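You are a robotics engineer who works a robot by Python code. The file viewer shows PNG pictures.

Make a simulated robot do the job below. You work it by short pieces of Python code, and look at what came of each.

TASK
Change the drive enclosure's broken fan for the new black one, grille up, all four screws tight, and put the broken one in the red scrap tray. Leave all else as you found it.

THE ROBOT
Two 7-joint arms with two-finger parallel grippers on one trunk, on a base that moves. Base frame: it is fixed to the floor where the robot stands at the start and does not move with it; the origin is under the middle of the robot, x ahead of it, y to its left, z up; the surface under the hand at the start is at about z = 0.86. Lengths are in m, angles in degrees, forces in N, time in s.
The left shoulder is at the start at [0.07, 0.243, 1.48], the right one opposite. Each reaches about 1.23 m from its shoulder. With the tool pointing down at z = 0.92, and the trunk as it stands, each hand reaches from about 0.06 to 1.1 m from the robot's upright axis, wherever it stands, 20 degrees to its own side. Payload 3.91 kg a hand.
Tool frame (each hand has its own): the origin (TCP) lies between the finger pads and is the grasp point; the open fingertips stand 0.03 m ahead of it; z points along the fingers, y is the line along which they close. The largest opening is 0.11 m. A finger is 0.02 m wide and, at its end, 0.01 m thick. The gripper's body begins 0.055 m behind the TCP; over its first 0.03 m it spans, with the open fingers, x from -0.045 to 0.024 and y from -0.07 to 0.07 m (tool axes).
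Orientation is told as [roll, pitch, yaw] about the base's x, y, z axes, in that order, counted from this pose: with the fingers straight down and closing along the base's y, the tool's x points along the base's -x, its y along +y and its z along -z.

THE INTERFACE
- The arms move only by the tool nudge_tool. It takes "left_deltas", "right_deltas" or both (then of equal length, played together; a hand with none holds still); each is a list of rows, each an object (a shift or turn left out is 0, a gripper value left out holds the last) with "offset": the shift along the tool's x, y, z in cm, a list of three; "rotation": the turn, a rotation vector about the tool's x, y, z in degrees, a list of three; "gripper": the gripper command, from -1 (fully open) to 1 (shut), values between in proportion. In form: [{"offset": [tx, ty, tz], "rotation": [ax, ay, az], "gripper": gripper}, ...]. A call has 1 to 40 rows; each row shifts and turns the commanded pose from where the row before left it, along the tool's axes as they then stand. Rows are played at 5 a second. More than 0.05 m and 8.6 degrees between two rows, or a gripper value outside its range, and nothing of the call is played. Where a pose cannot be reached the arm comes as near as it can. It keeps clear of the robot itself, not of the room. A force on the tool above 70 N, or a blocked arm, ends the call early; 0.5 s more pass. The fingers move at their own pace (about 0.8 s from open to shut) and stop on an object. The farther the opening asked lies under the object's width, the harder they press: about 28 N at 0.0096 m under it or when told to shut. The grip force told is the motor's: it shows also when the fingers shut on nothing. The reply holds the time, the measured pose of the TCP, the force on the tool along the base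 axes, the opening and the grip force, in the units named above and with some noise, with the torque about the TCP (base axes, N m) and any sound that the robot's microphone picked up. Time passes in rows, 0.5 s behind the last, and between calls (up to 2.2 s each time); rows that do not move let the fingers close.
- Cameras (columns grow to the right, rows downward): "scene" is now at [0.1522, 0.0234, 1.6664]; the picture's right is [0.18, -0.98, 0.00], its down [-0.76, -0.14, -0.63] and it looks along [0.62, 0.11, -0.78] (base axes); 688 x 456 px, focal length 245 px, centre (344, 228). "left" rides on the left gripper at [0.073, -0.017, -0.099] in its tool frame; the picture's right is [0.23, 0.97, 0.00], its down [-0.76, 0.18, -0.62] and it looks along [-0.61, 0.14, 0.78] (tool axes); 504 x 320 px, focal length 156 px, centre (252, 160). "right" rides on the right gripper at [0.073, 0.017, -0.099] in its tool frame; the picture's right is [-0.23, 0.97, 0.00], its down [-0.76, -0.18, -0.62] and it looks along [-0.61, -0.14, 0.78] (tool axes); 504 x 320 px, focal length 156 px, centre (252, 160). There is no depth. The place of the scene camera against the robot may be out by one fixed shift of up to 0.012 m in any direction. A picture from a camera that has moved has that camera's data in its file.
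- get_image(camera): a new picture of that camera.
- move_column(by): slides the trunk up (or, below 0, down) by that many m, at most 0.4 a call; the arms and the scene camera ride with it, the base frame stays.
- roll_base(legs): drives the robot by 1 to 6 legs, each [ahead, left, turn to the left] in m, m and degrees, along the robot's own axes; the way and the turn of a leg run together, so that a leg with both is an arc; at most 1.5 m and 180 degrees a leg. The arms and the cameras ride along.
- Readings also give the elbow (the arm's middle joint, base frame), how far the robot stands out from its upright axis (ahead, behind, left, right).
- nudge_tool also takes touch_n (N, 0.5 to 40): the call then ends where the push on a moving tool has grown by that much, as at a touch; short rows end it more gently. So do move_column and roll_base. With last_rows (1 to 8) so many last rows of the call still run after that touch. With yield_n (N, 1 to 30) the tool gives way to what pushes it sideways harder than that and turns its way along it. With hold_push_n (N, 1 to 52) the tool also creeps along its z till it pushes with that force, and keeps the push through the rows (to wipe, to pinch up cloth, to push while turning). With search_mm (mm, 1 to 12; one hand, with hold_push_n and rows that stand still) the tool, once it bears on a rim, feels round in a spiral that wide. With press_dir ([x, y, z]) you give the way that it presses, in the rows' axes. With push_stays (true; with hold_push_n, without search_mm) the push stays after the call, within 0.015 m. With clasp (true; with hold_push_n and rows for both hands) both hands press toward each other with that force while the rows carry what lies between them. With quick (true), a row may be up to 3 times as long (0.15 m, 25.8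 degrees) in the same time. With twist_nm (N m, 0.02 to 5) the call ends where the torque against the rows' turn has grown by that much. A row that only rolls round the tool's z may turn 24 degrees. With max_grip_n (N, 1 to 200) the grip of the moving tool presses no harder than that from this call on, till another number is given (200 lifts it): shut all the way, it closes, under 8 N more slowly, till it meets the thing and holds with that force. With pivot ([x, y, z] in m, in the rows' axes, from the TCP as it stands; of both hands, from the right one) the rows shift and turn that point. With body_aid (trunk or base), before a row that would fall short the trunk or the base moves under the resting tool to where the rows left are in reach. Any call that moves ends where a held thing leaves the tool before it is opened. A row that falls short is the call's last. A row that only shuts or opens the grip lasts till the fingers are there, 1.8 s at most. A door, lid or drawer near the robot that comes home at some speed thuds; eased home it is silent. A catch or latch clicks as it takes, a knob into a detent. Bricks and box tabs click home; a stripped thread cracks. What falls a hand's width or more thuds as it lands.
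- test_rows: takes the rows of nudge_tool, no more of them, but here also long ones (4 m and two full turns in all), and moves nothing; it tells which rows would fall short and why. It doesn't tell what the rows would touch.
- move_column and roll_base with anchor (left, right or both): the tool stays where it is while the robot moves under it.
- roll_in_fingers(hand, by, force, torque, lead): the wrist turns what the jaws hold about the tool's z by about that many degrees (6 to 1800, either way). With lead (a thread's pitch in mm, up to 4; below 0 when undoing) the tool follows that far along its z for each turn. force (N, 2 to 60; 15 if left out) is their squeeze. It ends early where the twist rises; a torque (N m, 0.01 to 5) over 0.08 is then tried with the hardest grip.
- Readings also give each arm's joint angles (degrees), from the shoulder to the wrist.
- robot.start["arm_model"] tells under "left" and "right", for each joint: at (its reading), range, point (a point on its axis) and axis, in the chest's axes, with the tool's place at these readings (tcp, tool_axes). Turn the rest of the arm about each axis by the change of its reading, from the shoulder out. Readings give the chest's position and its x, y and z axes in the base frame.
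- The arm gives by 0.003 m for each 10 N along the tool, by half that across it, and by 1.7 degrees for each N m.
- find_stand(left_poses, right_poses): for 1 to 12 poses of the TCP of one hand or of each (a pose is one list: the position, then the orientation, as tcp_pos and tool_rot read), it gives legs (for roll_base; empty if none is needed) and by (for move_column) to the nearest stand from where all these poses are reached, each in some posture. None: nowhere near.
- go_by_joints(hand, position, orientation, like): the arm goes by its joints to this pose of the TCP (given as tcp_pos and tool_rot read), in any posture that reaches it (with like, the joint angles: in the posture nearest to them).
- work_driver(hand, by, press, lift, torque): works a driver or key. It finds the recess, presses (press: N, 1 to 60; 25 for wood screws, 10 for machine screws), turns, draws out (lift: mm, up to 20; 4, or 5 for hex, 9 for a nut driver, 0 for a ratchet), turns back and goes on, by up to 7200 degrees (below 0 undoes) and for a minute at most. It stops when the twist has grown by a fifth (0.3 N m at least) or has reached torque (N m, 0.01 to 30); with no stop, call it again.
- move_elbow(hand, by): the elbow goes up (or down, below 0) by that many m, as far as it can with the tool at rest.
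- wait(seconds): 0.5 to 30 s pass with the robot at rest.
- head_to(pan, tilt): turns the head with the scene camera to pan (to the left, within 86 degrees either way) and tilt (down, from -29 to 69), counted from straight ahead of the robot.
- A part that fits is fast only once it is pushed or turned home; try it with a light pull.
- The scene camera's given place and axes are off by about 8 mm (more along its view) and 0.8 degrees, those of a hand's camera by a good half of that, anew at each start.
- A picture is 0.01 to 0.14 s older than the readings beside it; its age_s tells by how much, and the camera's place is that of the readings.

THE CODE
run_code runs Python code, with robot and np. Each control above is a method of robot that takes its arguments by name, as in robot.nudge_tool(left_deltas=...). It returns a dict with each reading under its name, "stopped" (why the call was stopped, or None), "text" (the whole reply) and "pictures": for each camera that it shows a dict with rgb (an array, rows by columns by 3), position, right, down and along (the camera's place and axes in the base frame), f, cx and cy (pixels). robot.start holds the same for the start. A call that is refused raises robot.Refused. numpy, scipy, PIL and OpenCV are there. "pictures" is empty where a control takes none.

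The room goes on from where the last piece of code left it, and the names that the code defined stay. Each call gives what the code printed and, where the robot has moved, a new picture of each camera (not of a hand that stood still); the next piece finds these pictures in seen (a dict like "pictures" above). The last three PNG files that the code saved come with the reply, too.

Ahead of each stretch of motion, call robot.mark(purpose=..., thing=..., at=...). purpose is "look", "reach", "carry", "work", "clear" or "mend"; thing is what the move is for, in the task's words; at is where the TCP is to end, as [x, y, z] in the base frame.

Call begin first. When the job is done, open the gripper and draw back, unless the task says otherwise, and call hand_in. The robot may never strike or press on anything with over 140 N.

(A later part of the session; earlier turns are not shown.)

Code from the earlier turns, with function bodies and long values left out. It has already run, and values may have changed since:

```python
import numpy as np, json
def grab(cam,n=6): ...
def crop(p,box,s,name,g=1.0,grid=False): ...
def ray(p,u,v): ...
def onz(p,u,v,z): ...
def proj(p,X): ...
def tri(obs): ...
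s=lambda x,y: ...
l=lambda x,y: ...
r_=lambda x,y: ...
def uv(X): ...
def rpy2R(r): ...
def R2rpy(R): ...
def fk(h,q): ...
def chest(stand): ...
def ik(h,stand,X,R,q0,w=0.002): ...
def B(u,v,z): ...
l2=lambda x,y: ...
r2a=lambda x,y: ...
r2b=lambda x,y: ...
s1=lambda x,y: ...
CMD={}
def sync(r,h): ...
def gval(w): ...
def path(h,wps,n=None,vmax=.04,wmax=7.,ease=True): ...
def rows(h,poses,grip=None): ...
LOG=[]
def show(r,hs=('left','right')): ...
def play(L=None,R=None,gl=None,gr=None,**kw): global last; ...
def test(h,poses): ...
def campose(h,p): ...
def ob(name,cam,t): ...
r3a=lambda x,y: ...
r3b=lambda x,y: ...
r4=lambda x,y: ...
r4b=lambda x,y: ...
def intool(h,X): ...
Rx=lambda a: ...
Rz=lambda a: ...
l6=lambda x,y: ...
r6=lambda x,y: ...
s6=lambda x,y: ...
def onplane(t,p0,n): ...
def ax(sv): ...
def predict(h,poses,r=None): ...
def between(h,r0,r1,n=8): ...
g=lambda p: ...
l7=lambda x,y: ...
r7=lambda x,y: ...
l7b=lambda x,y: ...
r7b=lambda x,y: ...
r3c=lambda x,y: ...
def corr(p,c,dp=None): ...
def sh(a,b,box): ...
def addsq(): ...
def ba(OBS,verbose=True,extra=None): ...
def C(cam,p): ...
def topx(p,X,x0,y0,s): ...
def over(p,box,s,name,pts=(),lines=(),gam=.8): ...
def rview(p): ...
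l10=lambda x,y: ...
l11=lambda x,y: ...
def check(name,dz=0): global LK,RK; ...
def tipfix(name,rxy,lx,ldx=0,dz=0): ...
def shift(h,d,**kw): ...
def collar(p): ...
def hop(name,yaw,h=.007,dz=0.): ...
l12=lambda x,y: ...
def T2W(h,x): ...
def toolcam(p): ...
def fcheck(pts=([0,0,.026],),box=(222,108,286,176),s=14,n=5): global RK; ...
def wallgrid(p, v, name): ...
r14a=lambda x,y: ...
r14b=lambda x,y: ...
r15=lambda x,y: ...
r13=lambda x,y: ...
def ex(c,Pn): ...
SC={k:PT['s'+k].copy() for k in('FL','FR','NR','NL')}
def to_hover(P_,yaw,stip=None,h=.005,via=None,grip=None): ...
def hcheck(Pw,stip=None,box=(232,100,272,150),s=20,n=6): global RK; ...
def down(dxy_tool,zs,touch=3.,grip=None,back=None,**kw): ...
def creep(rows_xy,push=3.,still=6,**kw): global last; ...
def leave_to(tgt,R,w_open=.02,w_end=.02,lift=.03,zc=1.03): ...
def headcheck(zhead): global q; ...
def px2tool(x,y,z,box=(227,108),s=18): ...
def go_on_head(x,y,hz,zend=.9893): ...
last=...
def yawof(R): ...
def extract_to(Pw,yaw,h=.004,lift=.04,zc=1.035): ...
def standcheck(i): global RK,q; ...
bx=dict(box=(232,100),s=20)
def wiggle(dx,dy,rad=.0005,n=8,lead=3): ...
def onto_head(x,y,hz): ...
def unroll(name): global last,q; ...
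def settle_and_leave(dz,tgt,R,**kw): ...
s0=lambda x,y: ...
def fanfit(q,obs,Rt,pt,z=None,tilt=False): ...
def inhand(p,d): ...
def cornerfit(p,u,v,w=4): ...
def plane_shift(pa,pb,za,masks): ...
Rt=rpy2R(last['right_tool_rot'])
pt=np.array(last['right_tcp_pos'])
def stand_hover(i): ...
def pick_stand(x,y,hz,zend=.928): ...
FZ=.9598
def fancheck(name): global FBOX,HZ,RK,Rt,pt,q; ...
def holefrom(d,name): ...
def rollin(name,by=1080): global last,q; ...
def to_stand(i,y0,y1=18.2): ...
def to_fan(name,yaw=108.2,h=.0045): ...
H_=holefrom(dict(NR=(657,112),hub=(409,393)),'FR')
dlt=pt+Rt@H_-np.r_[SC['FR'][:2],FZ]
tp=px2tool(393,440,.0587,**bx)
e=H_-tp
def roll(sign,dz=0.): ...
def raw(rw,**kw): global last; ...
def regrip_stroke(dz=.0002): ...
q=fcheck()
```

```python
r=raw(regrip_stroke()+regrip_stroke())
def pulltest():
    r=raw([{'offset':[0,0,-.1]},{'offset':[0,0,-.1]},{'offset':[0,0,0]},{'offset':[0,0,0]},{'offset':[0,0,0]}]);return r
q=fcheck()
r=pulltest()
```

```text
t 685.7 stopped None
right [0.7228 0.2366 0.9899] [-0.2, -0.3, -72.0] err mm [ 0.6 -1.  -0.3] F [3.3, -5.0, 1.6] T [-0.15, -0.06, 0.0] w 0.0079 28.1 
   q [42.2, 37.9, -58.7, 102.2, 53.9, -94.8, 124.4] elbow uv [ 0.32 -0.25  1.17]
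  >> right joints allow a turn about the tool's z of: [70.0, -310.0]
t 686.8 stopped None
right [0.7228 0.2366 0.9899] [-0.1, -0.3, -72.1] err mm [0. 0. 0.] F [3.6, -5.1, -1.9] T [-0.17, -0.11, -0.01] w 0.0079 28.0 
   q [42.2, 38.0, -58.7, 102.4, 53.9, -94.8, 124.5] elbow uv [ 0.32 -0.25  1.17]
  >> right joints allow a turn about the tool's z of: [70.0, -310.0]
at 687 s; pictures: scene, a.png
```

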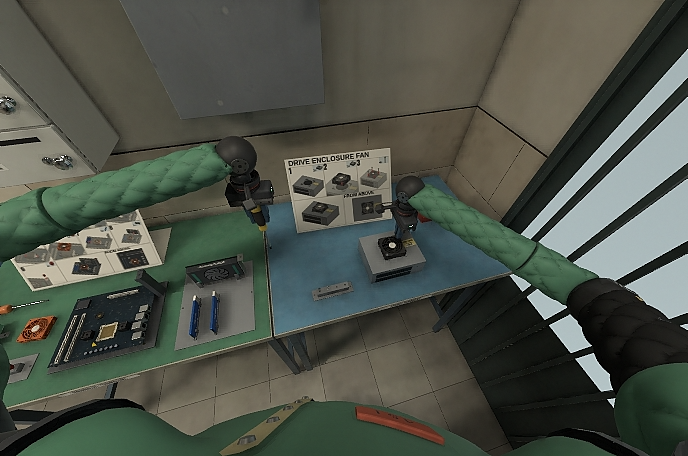

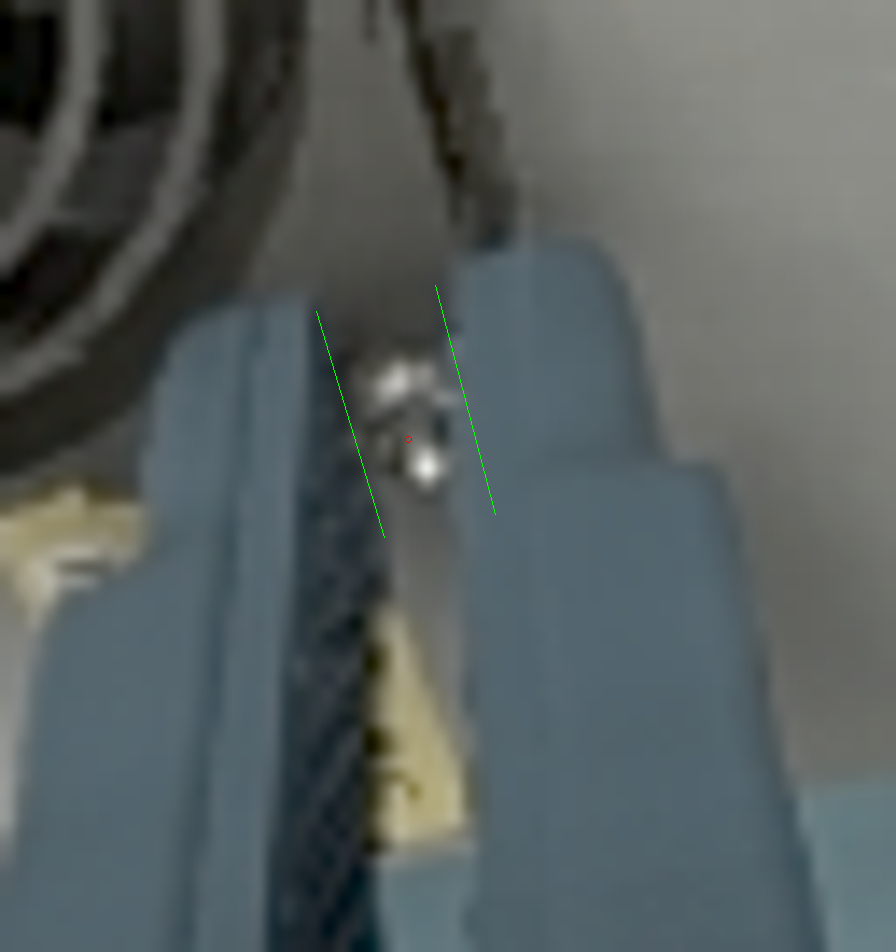

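```python
rw=regrip_stroke()+regrip_stroke()
rw[1]['offset']=[-.04,.01,.2]
r=raw(rw)
q=fcheck()
```

```text
t 698.2 stopped None
right [0.7225 0.2391 0.988 ] [-0.2, -0.2, -72.1] err mm [-0.3  2.5 -1.9] F [-1.0, -2.9, 2.4] T [-0.02, -0.08, -0.03] w 0.0079 27.7 
   q [42.4, 38.0, -58.9, 102.2, 54.1, -94.8, 124.6] elbow uv [ 0.32 -0.25  1.17]
  >> right joints allow a turn about the tool's z of: [70.0, -310.0]
at 698 s; pictures: scene, a.png
```

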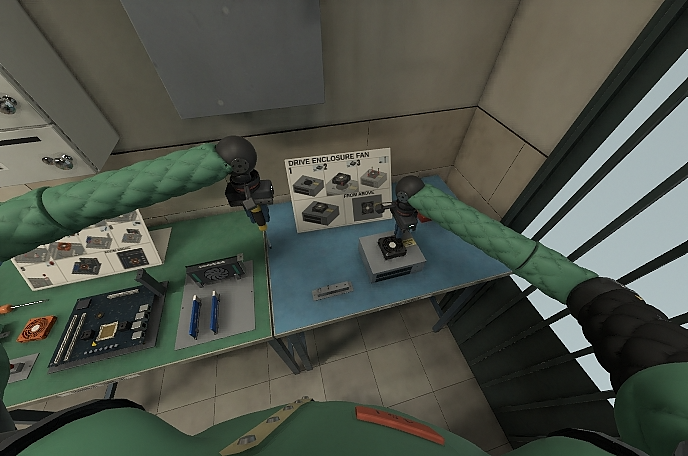

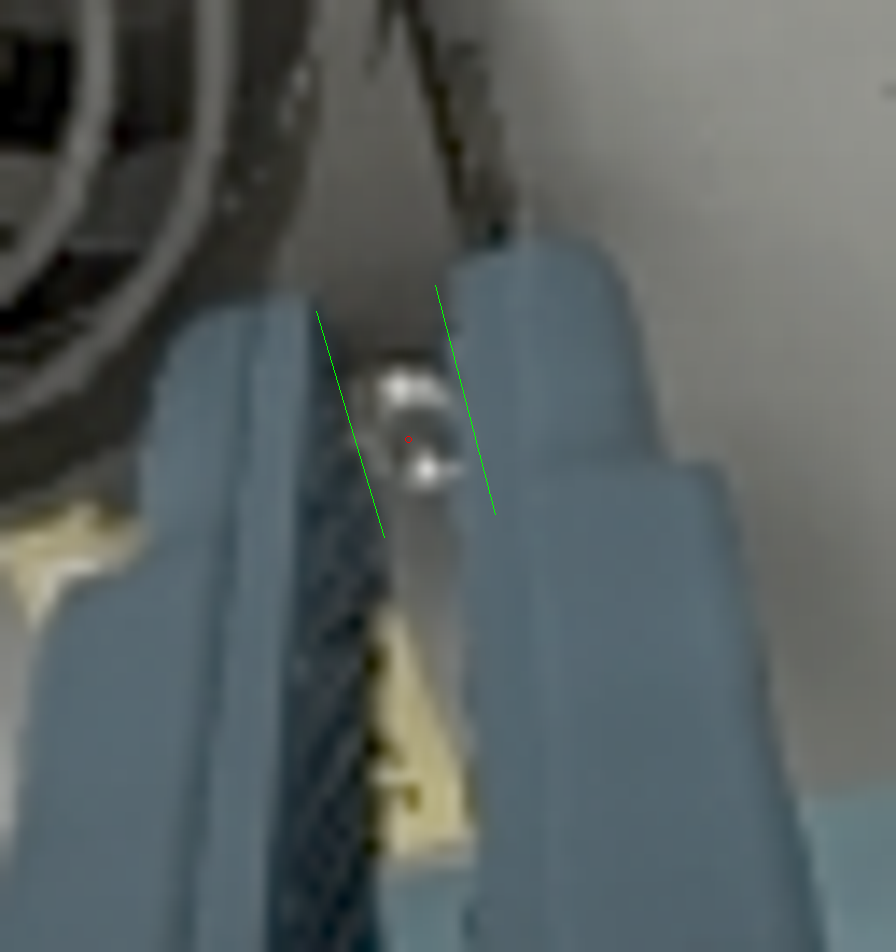

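```python
robot.mark(purpose='reach',thing='screw in the stand',at=[float(x) for x in stand_hover(2)])
pr=[tuple(CMD['right'])]+to_stand(2,-72.1)
r=play(R=pr,gr=gval(.017))
hz=headcheck(.9025)
```

```text
t 702.1 stopped None
right [0.5303 0.4787 0.9417] [-0.1, 0.0, 18.6] err mm [-1.2 -2.   2.2] F [-0.4, 0.3, -0.1] T [0.0, -0.05, 0.01] w 0.0172 0.1 
   q [47.2, 24.1, -84.3, 111.6, 48.9, -92.1, 66.1] elbow uv [ 0.42 -0.16  1.14]
  >> right joints allow a turn about the tool's z of: [150.0, -270.0]
at 702 s; pictures: scene, right, a.png
```

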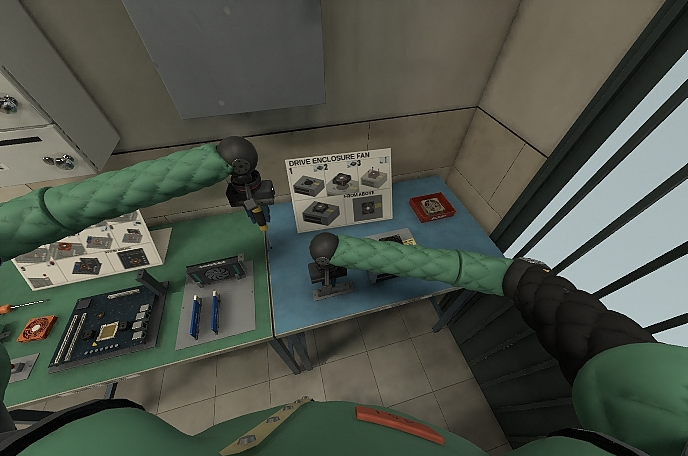

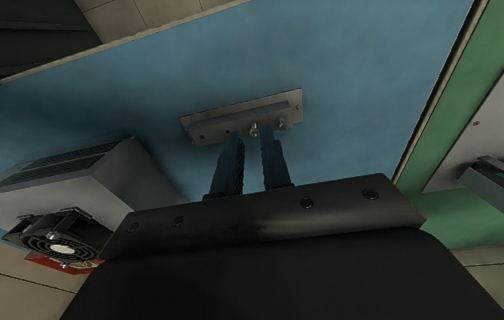

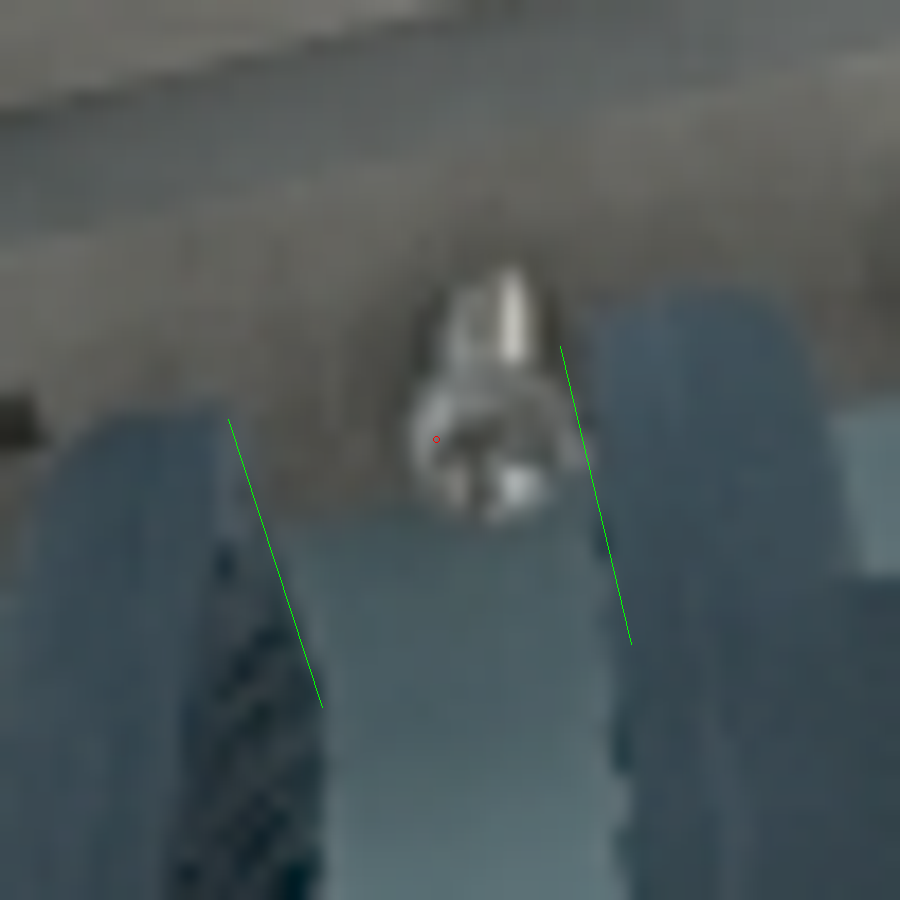

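```python
CMD['right'][0][2]=.9408
r=pick_stand(494,455,.0386)
q=fcheck()
if .007<r['right_grip_width']<.009:
    pr,tgt=to_fan('NR')
    print(min(x[1][1] for x in predict('right',pr)))
    robot.mark(purpose='carry',thing='screw to the near right hole of the new fan',at=[float(x) for x in tgt])
    r=play(R=pr)
    fancheck('NR')
```

```text
offset mm [-1.8  2.4 38.6]
t 703.5 stopped None
right [0.5314 0.4819 0.9292] [-0.2, 0.1, 18.5] err mm [0.2 0.3 1.2] F [-0.6, -2.1, 2.3] T [-0.03, 0.02, 0.0] w 0.0079 28.1 
   q [46.7, 23.6, -84.6, 110.1, 48.3, -91.4, 65.7] elbow uv [ 0.42 -0.15  1.14]
  >> right joints allow a turn about the tool's z of: [160.0, -270.0]
-0.33369354978517873
t 708.3 stopped None
right [0.6537 0.2153 1.0209] [0.1, -0.4, 108.0] err mm [-0.9 -0.4 -2.1] F [-0.3, -1.0, -1.1] T [0.02, 0.02, 0.04] w 0.0077 27.8 
   q [65.6, 49.4, -90.4, 113.4, 67.5, -78.7, -41.7] elbow uv [ 0.33 -0.33  1.33]
  >> right joints allow a turn about the tool's z of: [240.0, -130.0]
hole by reading [ 0.3 -1.1 61.1]
{'FL': array([310., 561.]), 'FR': array([120., 226.]), 'NR': array([594., 117.]), 'NL': array([696., 491.]), 'hub': array([432., 370.])}
at 708 s; pictures: scene, right, a.png, b.png
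```

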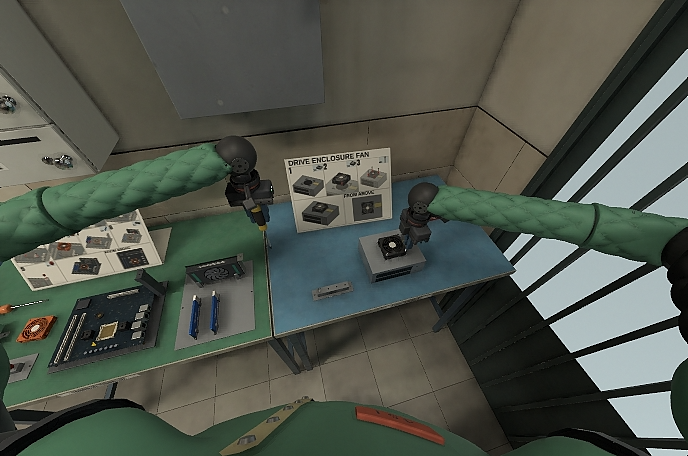

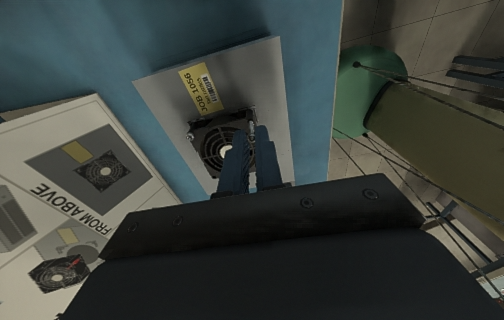

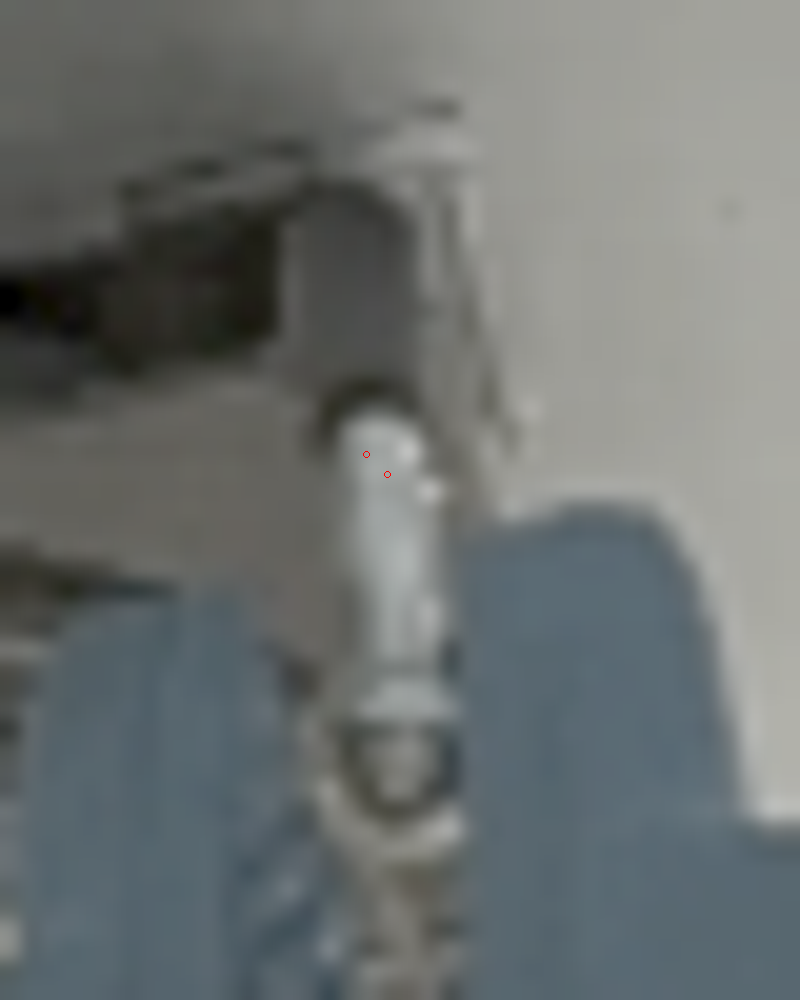

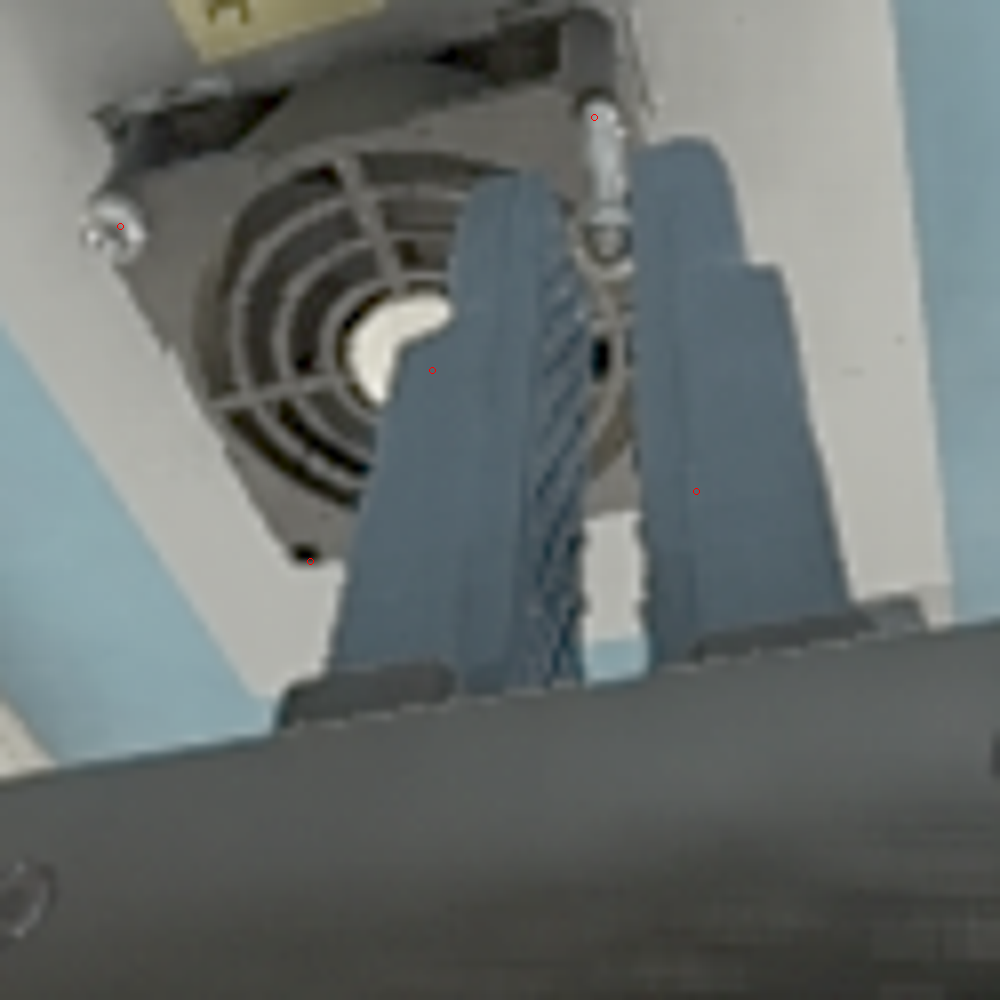

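```python
e=px2tool(368,428,.062,**bx)-px2tool(382,447,.0597,**bx);print(e)
r=creep(wiggle(e[0],e[1],0,lead=1)+[(0,0)]*3+wiggle(0,0,.0005,6,lead=1)[1:],push=2.8,still=20)
q=fcheck()
```

```text
[ 0.0002 -0.0008  0.0023]
t 714.7 stopped None
right [0.6534 0.2166 0.9916] [0.0, -0.4, 108.0] err mm [ -1.2   0.9 -31.4] F [2.2, 0.3, 2.1] T [0.03, -0.02, 0.0] w 0.0076 27.6 
   q [63.8, 48.7, -91.0, 111.6, 65.7, -76.9, -42.2] elbow uv [ 0.33 -0.33  1.31]
  >> right joints allow a turn about the tool's z of: [250.0, -130.0]
at 715 s; pictures: scene, right, a.png
```

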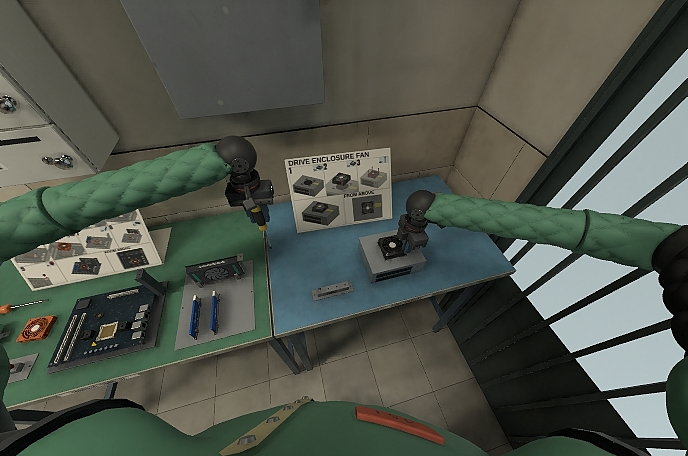

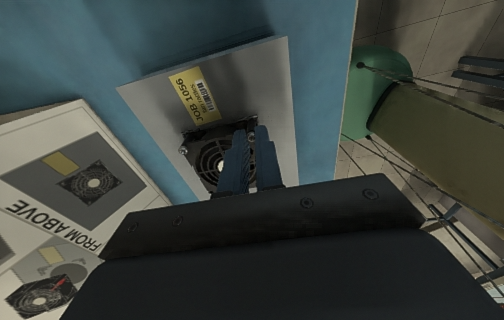

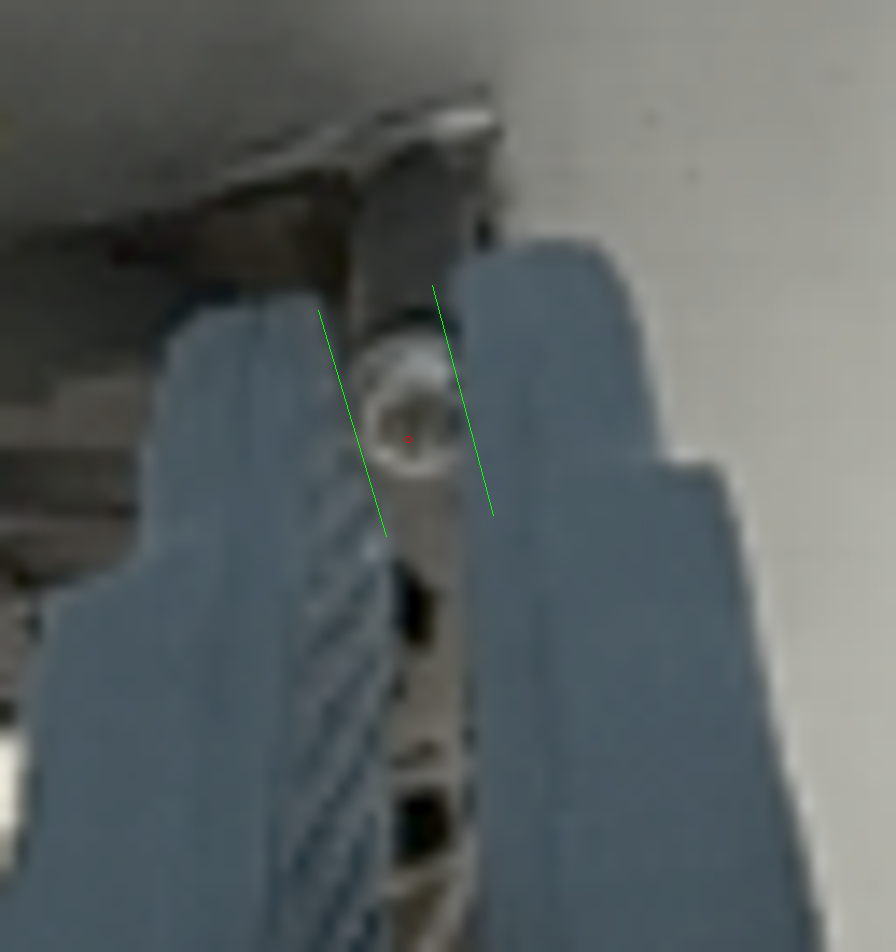

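```python
robot.mark(purpose='work',thing='near right screw of the new fan',at=[.654,.216,.99])
r=raw(roll(1),hold_push_n=3.)
RA=grab('right',3)
rw=regrip_stroke()+regrip_stroke();rw[1]['offset']=[0,0,.06]
r=raw(rw)
r=raw(regrip_stroke(.0003)+regrip_stroke(.0003))
q=fcheck();crop(RA,(222,108,286,176),14,'b.png',.6)
print(sh(RA,RK,(150,0,240,110)))
```

```text
t 717.7 stopped None
right [0.6547 0.2161 0.9925] [0.0, -0.1, -72.1] err mm [ 1.3 -0.5  0.9] F [2.2, -5.4, 3.1] T [-0.12, -0.04, 0.0] w 0.0076 28.4 
   q [41.4, 44.9, -62.6, 111.5, 55.9, -92.0, 129.8] elbow uv [ 0.28 -0.29  1.19]
  >> right joints allow a turn about the tool's z of: [70.0, -310.0]
t 728.3 stopped None
right [0.6537 0.2144 0.9909] [0.3, -0.1, -72.3] err mm [-1.  -1.7 -1.6] F [2.0, -3.8, 0.3] T [-0.15, -0.06, 0.01] w 0.0076 28.3 
   q [41.6, 45.1, -63.2, 111.6, 55.6, -91.5, 130.1] elbow uv [ 0.27 -0.29  1.19]
  >> right joints allow a turn about the tool's z of: [70.0, -310.0]
t 739.0 stopped None
right [0.6537 0.2144 0.9911] [0.1, 0.2, -72.3] err mm [0.  0.  0.2] F [2.2, -3.1, -0.4] T [-0.13, 0.01, -0.01] w 0.0076 28.0 
   q [41.9, 45.2, -63.5, 111.5, 56.0, -91.1, 130.2] elbow uv [ 0.28 -0.29  1.19]
  >> right joints allow a turn about the tool's z of: [70.0, -310.0]
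[-0.419  0.353]
at 739 s; pictures: scene, right, a.png, b.png
```

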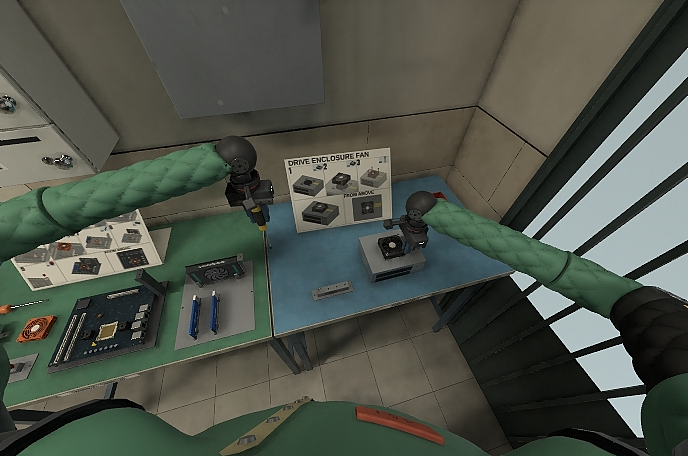

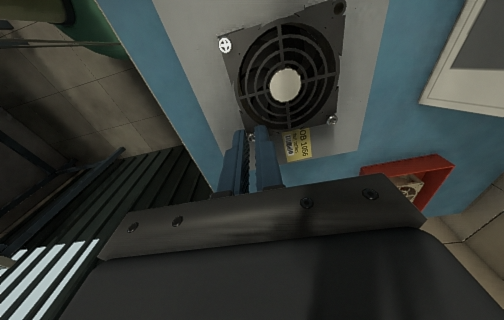

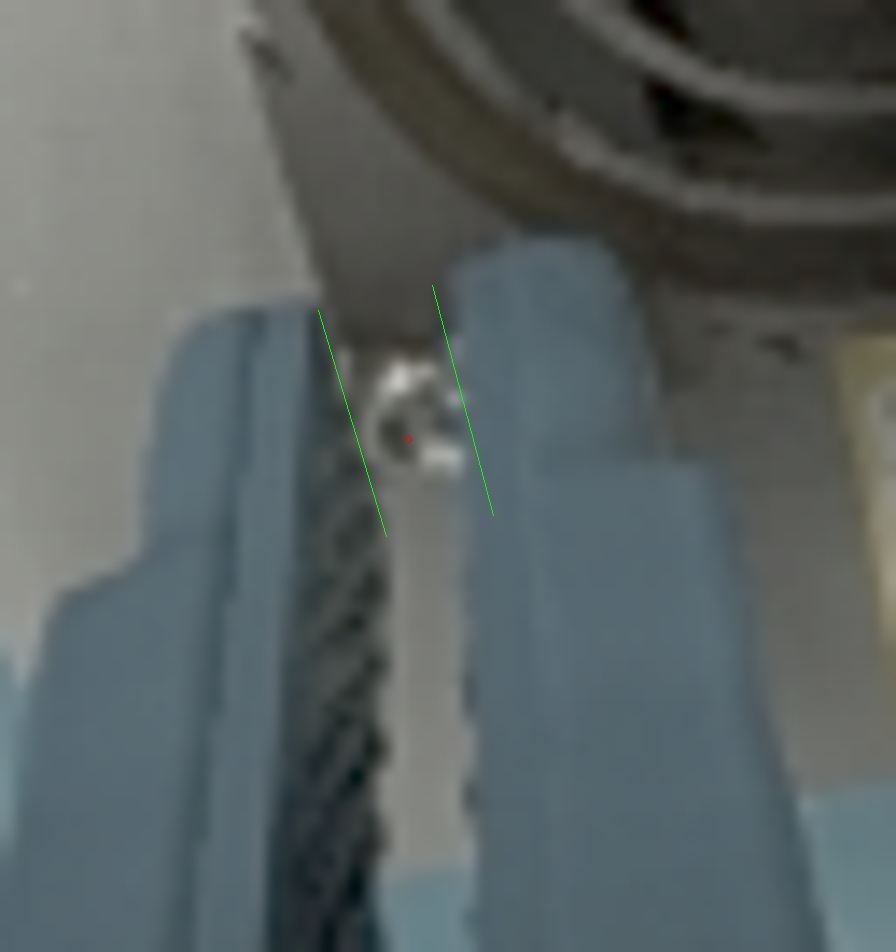

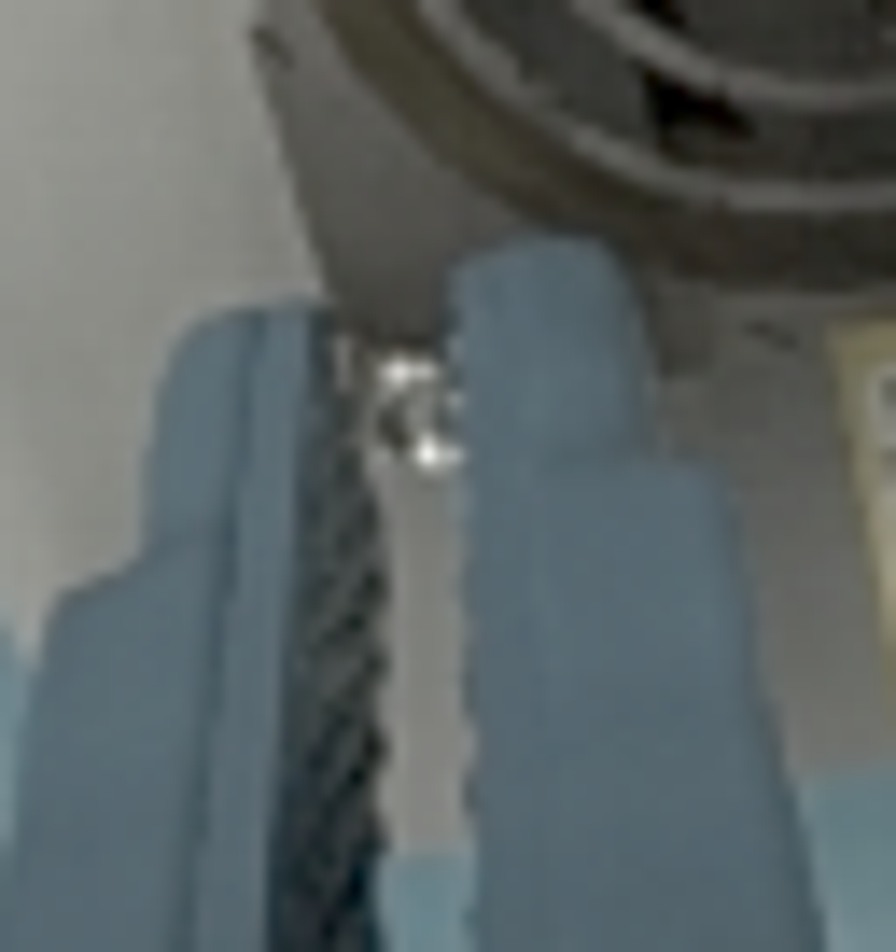

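```python
robot.mark(purpose='reach',thing='screw in the stand',at=[float(x) for x in stand_hover(1)])
pr=[tuple(CMD['right'])]+to_stand(1,-72.3)
r=play(R=pr,gr=gval(.017))
hz=headcheck(.9025)
```

```text
t 743.6 stopped None
right [0.5197 0.509  0.9401] [0.1, 0.3, 18.7] err mm [-2.6 -0.1  0.6] F [0.6, 0.9, 0.5] T [-0.01, -0.02, 0.03] w 0.0168 0.0 
   q [49.8, 21.1, -87.8, 110.2, 50.4, -91.0, 69.4] elbow uv [ 0.45 -0.14  1.15]
  >> right joints allow a turn about the tool's z of: [150.0, -260.0]
at 744 s; pictures: scene, right, a.png
```

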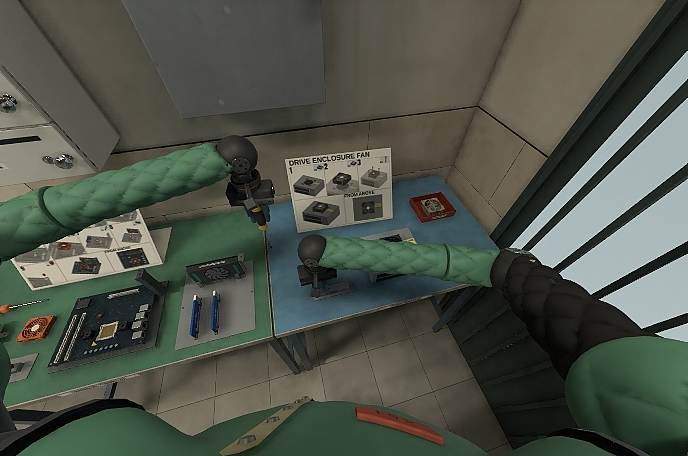

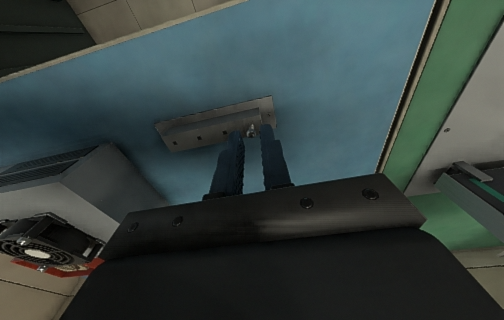

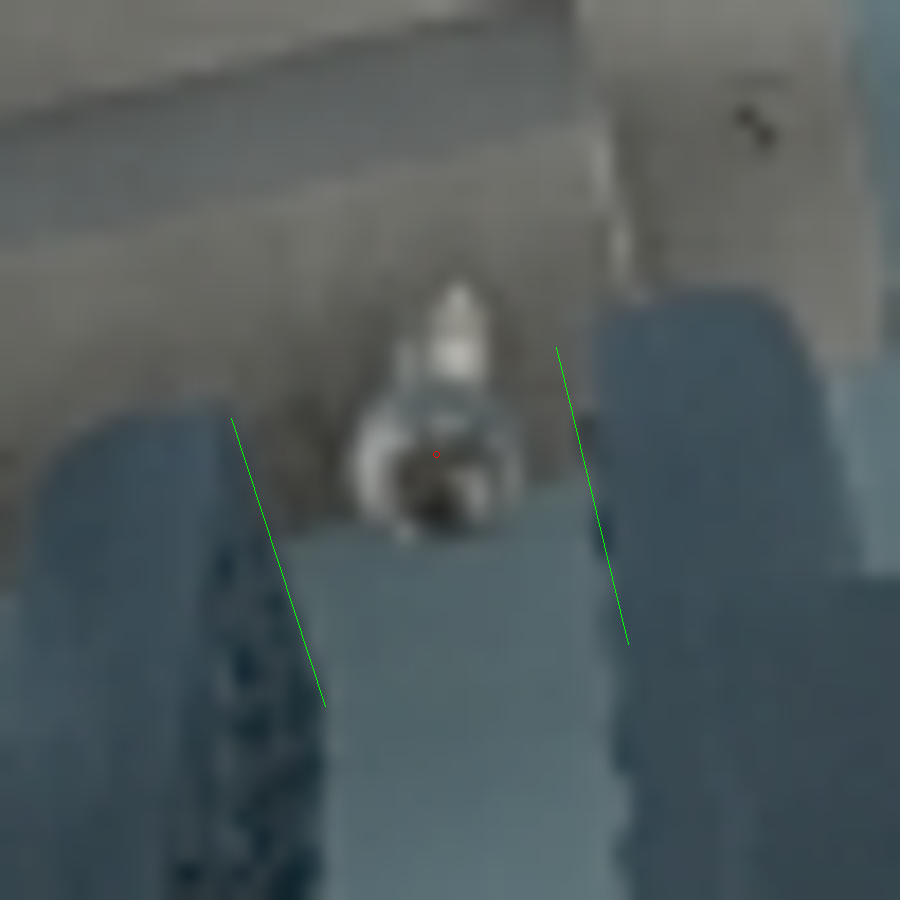

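```python
r=pick_stand(440,478,hz)
if .007<r['right_grip_width']<.009:
    pr,tgt=to_fan('FL')
    robot.mark(purpose='carry',thing='screw to the far left hole of the new fan',at=[float(x) for x in tgt])
    r=play(R=pr)
    fancheck('FL')
```

```text
offset mm [-1.9 -0.7 37.6]
t 745.0 stopped None
right [0.5232 0.51   0.9281] [-0.1, -0.1, 18.7] err mm [1.5 1.  0.1] F [-0.6, 0.0, 0.1] T [0.01, -0.01, 0.02] w 0.0078 27.5 
   q [49.7, 21.0, -88.6, 109.3, 49.6, -89.8, 69.2] elbow uv [ 0.45 -0.13  1.15]
  >> right joints allow a turn about the tool's z of: [150.0, -260.0]
t 749.0 stopped None
right [0.7005 0.3071 1.0229] [-0.3, 0.0, 107.7] err mm [ 0.4  1.2 -0.1] F [0.4, 0.2, 0.3] T [0.0, 0.01, 0.03] w 0.0078 27.6 
   q [69.6, 38.6, -93.3, 106.0, 69.3, -79.1, -37.9] elbow uv [ 0.42 -0.28  1.32]
  >> right joints allow a turn about the tool's z of: [240.0, -130.0]
hole by reading [ 1.   1.1 63.1]
{'FL': array([289., 967.]), 'FR': array([119., 336.]), 'NR': array([838., 105.]), 'NL': array([825., 841.]), 'hub': array([511., 617.])}
at 749 s; pictures: scene, right, a.png, b.png
```

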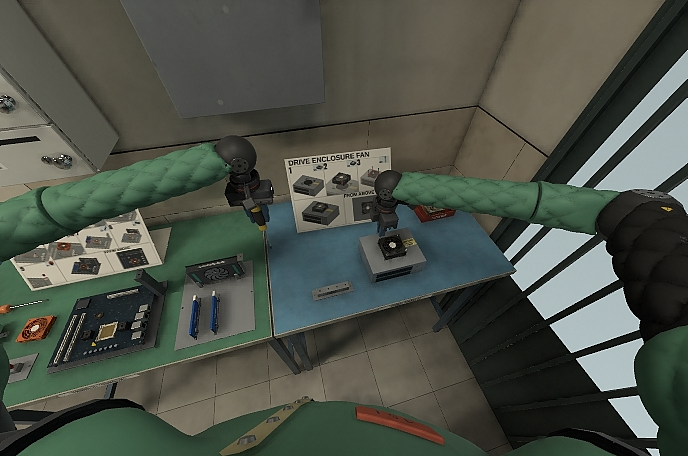

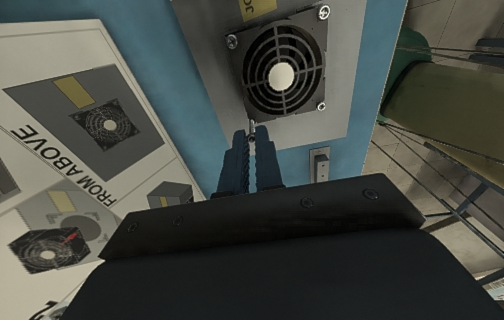

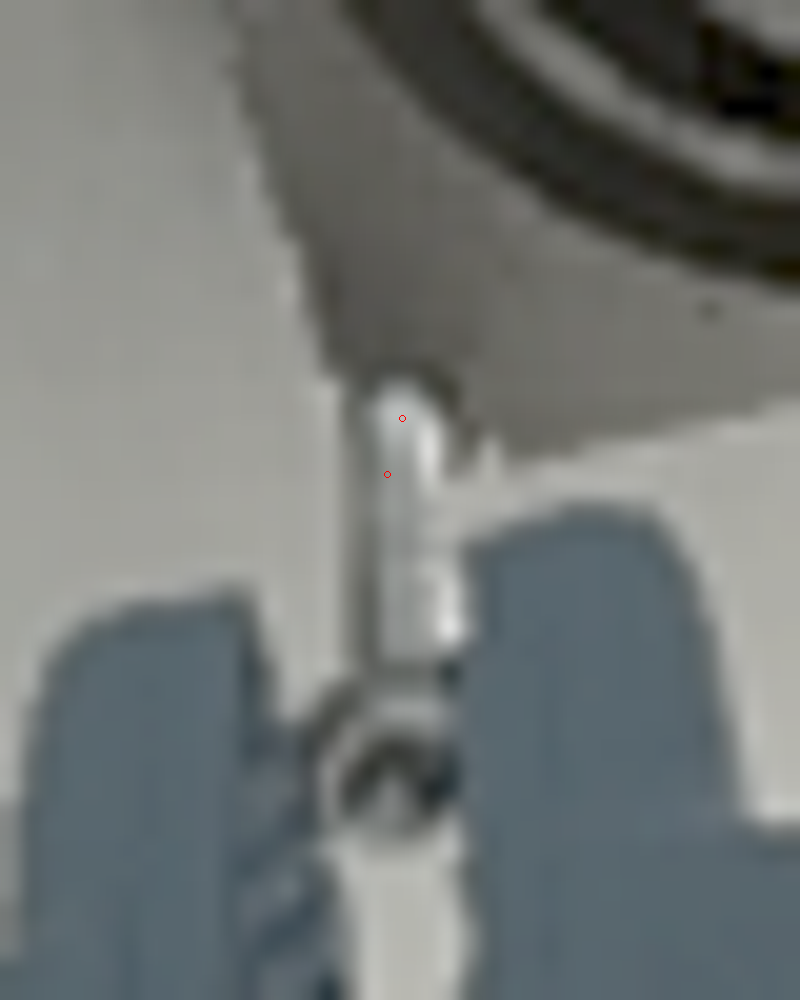

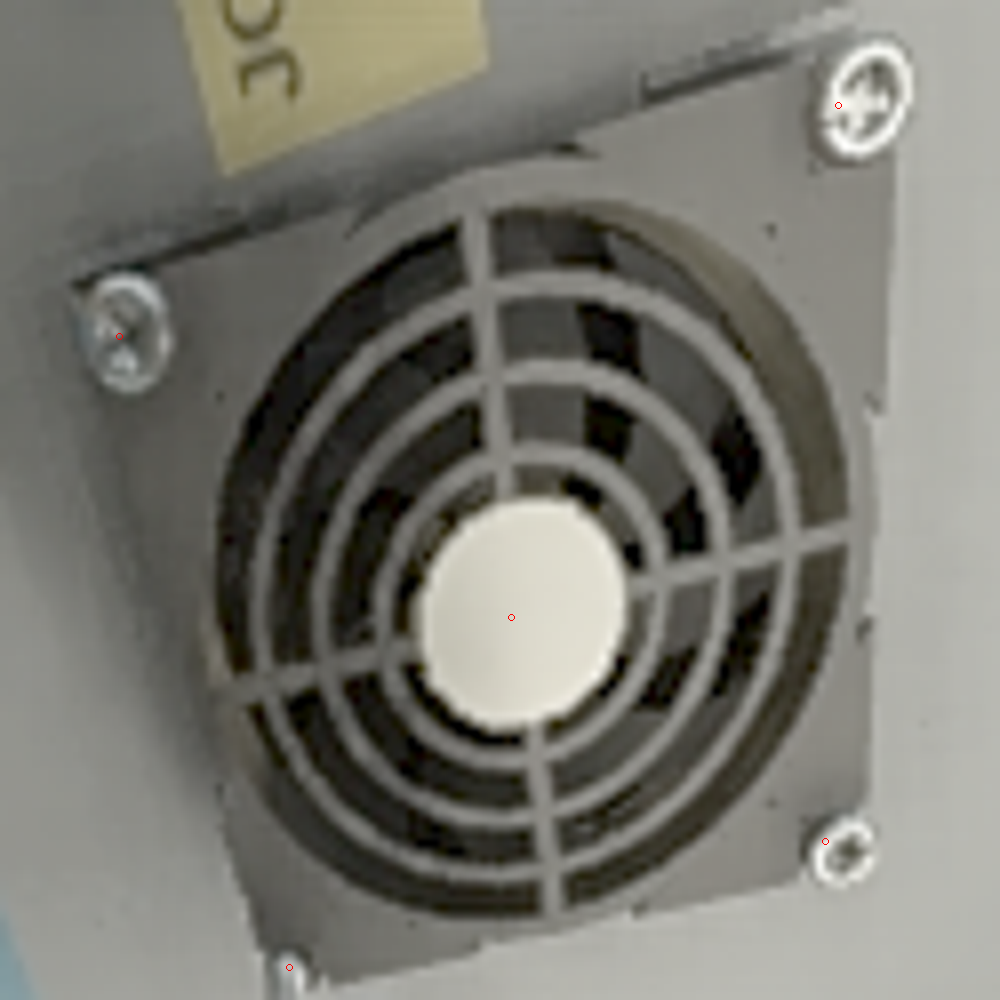

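```python
H_=holefrom(dict(hub=(522,613)),'FL')
e=px2tool(417,409,.063,**bx)-px2tool(392,422,.0588,**bx);print(e)
r=creep(wiggle(e[0],e[1],0,lead=1)+[(0,0)]*3+wiggle(0,0,.0005,6,lead=1)[1:],push=2.8,still=20)
q=fcheck()
```

```text
shift [-1.2 -0.5  0. ] [0. 0. 0.] hole [ 1.1  2.3 63.1] [423. 411.]
[-0.0014  0.001   0.0042]
t 755.5 stopped None
right [0.6997 0.3071 0.9926] [-0.2, 0.1, 107.6] err mm [ -0.4   1.2 -30.4] F [-0.6, -2.8, -0.1] T [-0.06, 0.02, 0.01] w 0.008 27.7 
   q [67.8, 37.8, -94.0, 104.2, 67.5, -77.6, -38.1] elbow uv [ 0.42 -0.28  1.31]
  >> right joints allow a turn about the tool's z of: [240.0, -130.0]
at 756 s; pictures: scene, right, a.png
```

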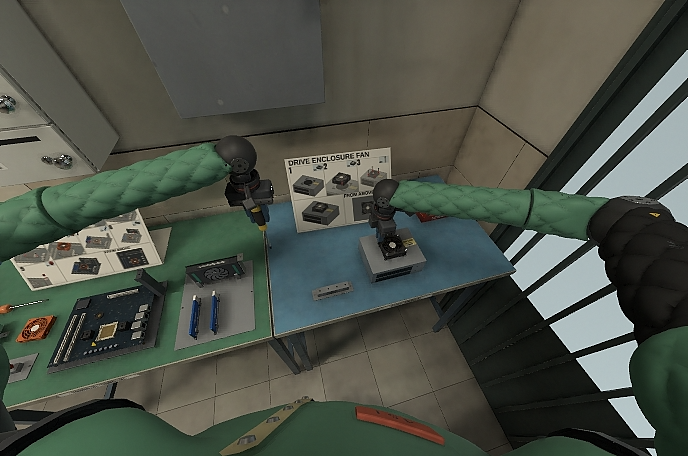

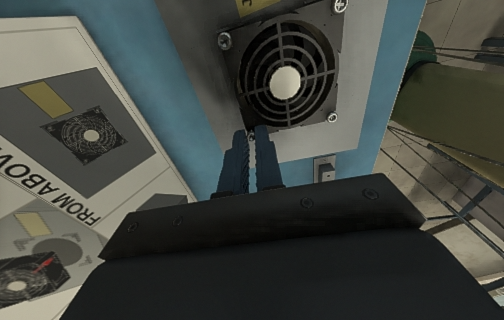

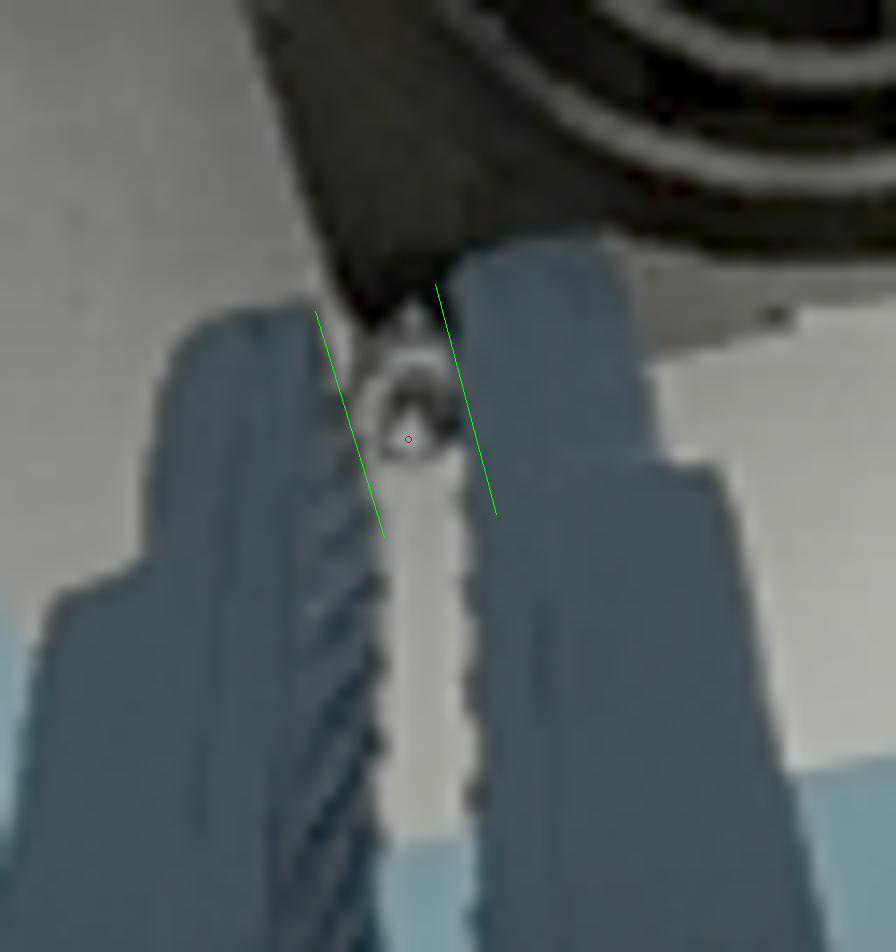

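```python
robot.mark(purpose='work',thing='far left screw of the new fan',at=[.70,.306,.99])
r=raw([{'gripper':gval(.015)},{'offset':[.16,0,.13]},{'offset':[0,0,0]},{'gripper':1.0}])
q=fcheck()
```

```text
t 757.1 stopped None
right [0.7003 0.3052 0.991 ] [0.0, -0.2, 108.2] err mm [ 0.6 -1.9 -1.6] F [-1.1, -0.6, 0.4] T [0.01, 0.09, -0.01] w 0.0079 27.8 
   q [67.6, 38.1, -93.9, 104.1, 67.9, -77.2, -39.0] elbow uv [ 0.42 -0.28  1.31]
  >> right joints allow a turn about the tool's z of: [250.0, -130.0]
at 757 s; pictures: scene, a.png
```

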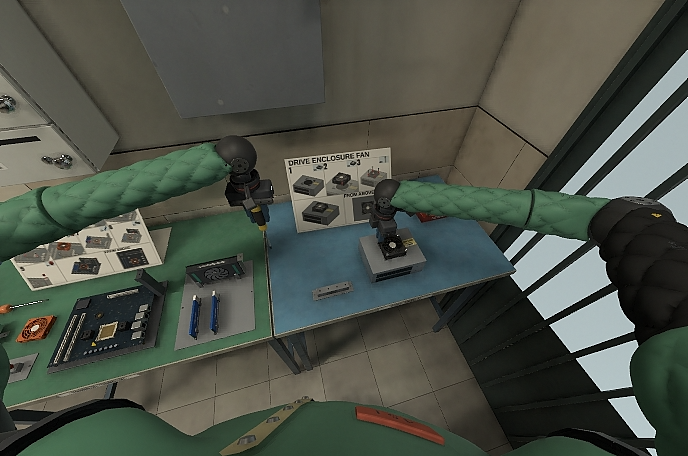

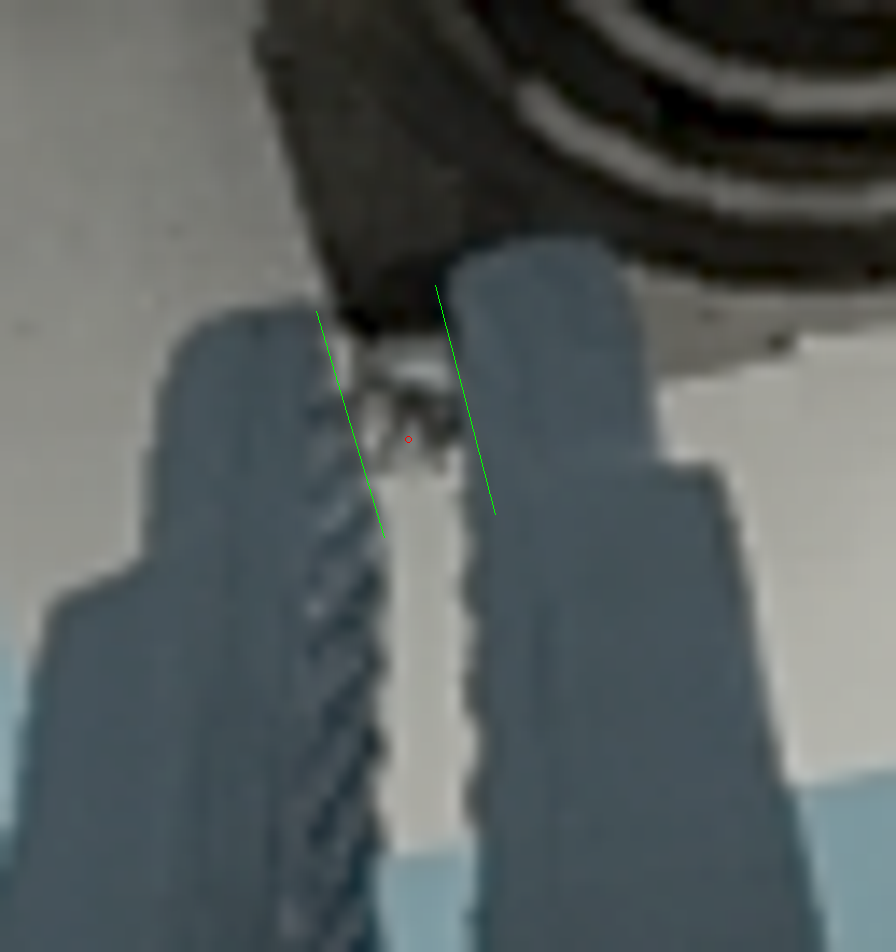

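```python
r=raw([{'offset':[0,0,0]}]*2+roll(1),hold_push_n=3.)
RA=grab('right',3)
r=raw(regrip_stroke()+regrip_stroke())
r=raw(regrip_stroke(.0003)+regrip_stroke(.0003))
q=fcheck();crop(RA,(222,108,286,176),14,'b.png',.6)
```

```text
t 760.3 stopped None
right [0.7    0.3031 0.9914] [0.2, -0.4, -72.0] err mm [-0.3 -2.1  0.4] F [0.5, -8.0, 3.4] T [-0.18, 0.01, 0.0] w 0.0083 28.3 
   q [45.2, 34.5, -64.6, 104.0, 53.8, -94.8, 131.6] elbow uv [ 0.36 -0.23  1.17]
  >> right joints allow a turn about the tool's z of: [70.0, -310.0]
t 771.2 stopped None
right [0.7004 0.3049 0.9904] [-0.1, -0.4, -72.1] err mm [ 0.4  1.8 -1. ] F [-0.9, -4.1, 1.7] T [-0.17, -0.04, -0.02] w 0.0083 27.9 
   q [45.6, 34.6, -65.1, 103.8, 54.3, -94.5, 131.8] elbow uv [ 0.36 -0.23  1.17]
  >> right joints allow a turn about the tool's z of: [70.0, -310.0]
t 781.9 stopped None
right [0.7008 0.3032 0.9901] [0.3, -0.5, -71.5] err mm [ 0.4 -1.7 -0.3] F [1.5, -7.4, 3.0] T [-0.21, -0.07, 0.03] w 0.0083 27.7 
   q [45.9, 34.8, -65.7, 104.1, 54.1, -94.1, 131.6] elbow uv [ 0.36 -0.24  1.17]
  >> right joints allow a turn about the tool's z of: [70.0, -310.0]
at 782 s; pictures: scene, right, a.png, b.png
```

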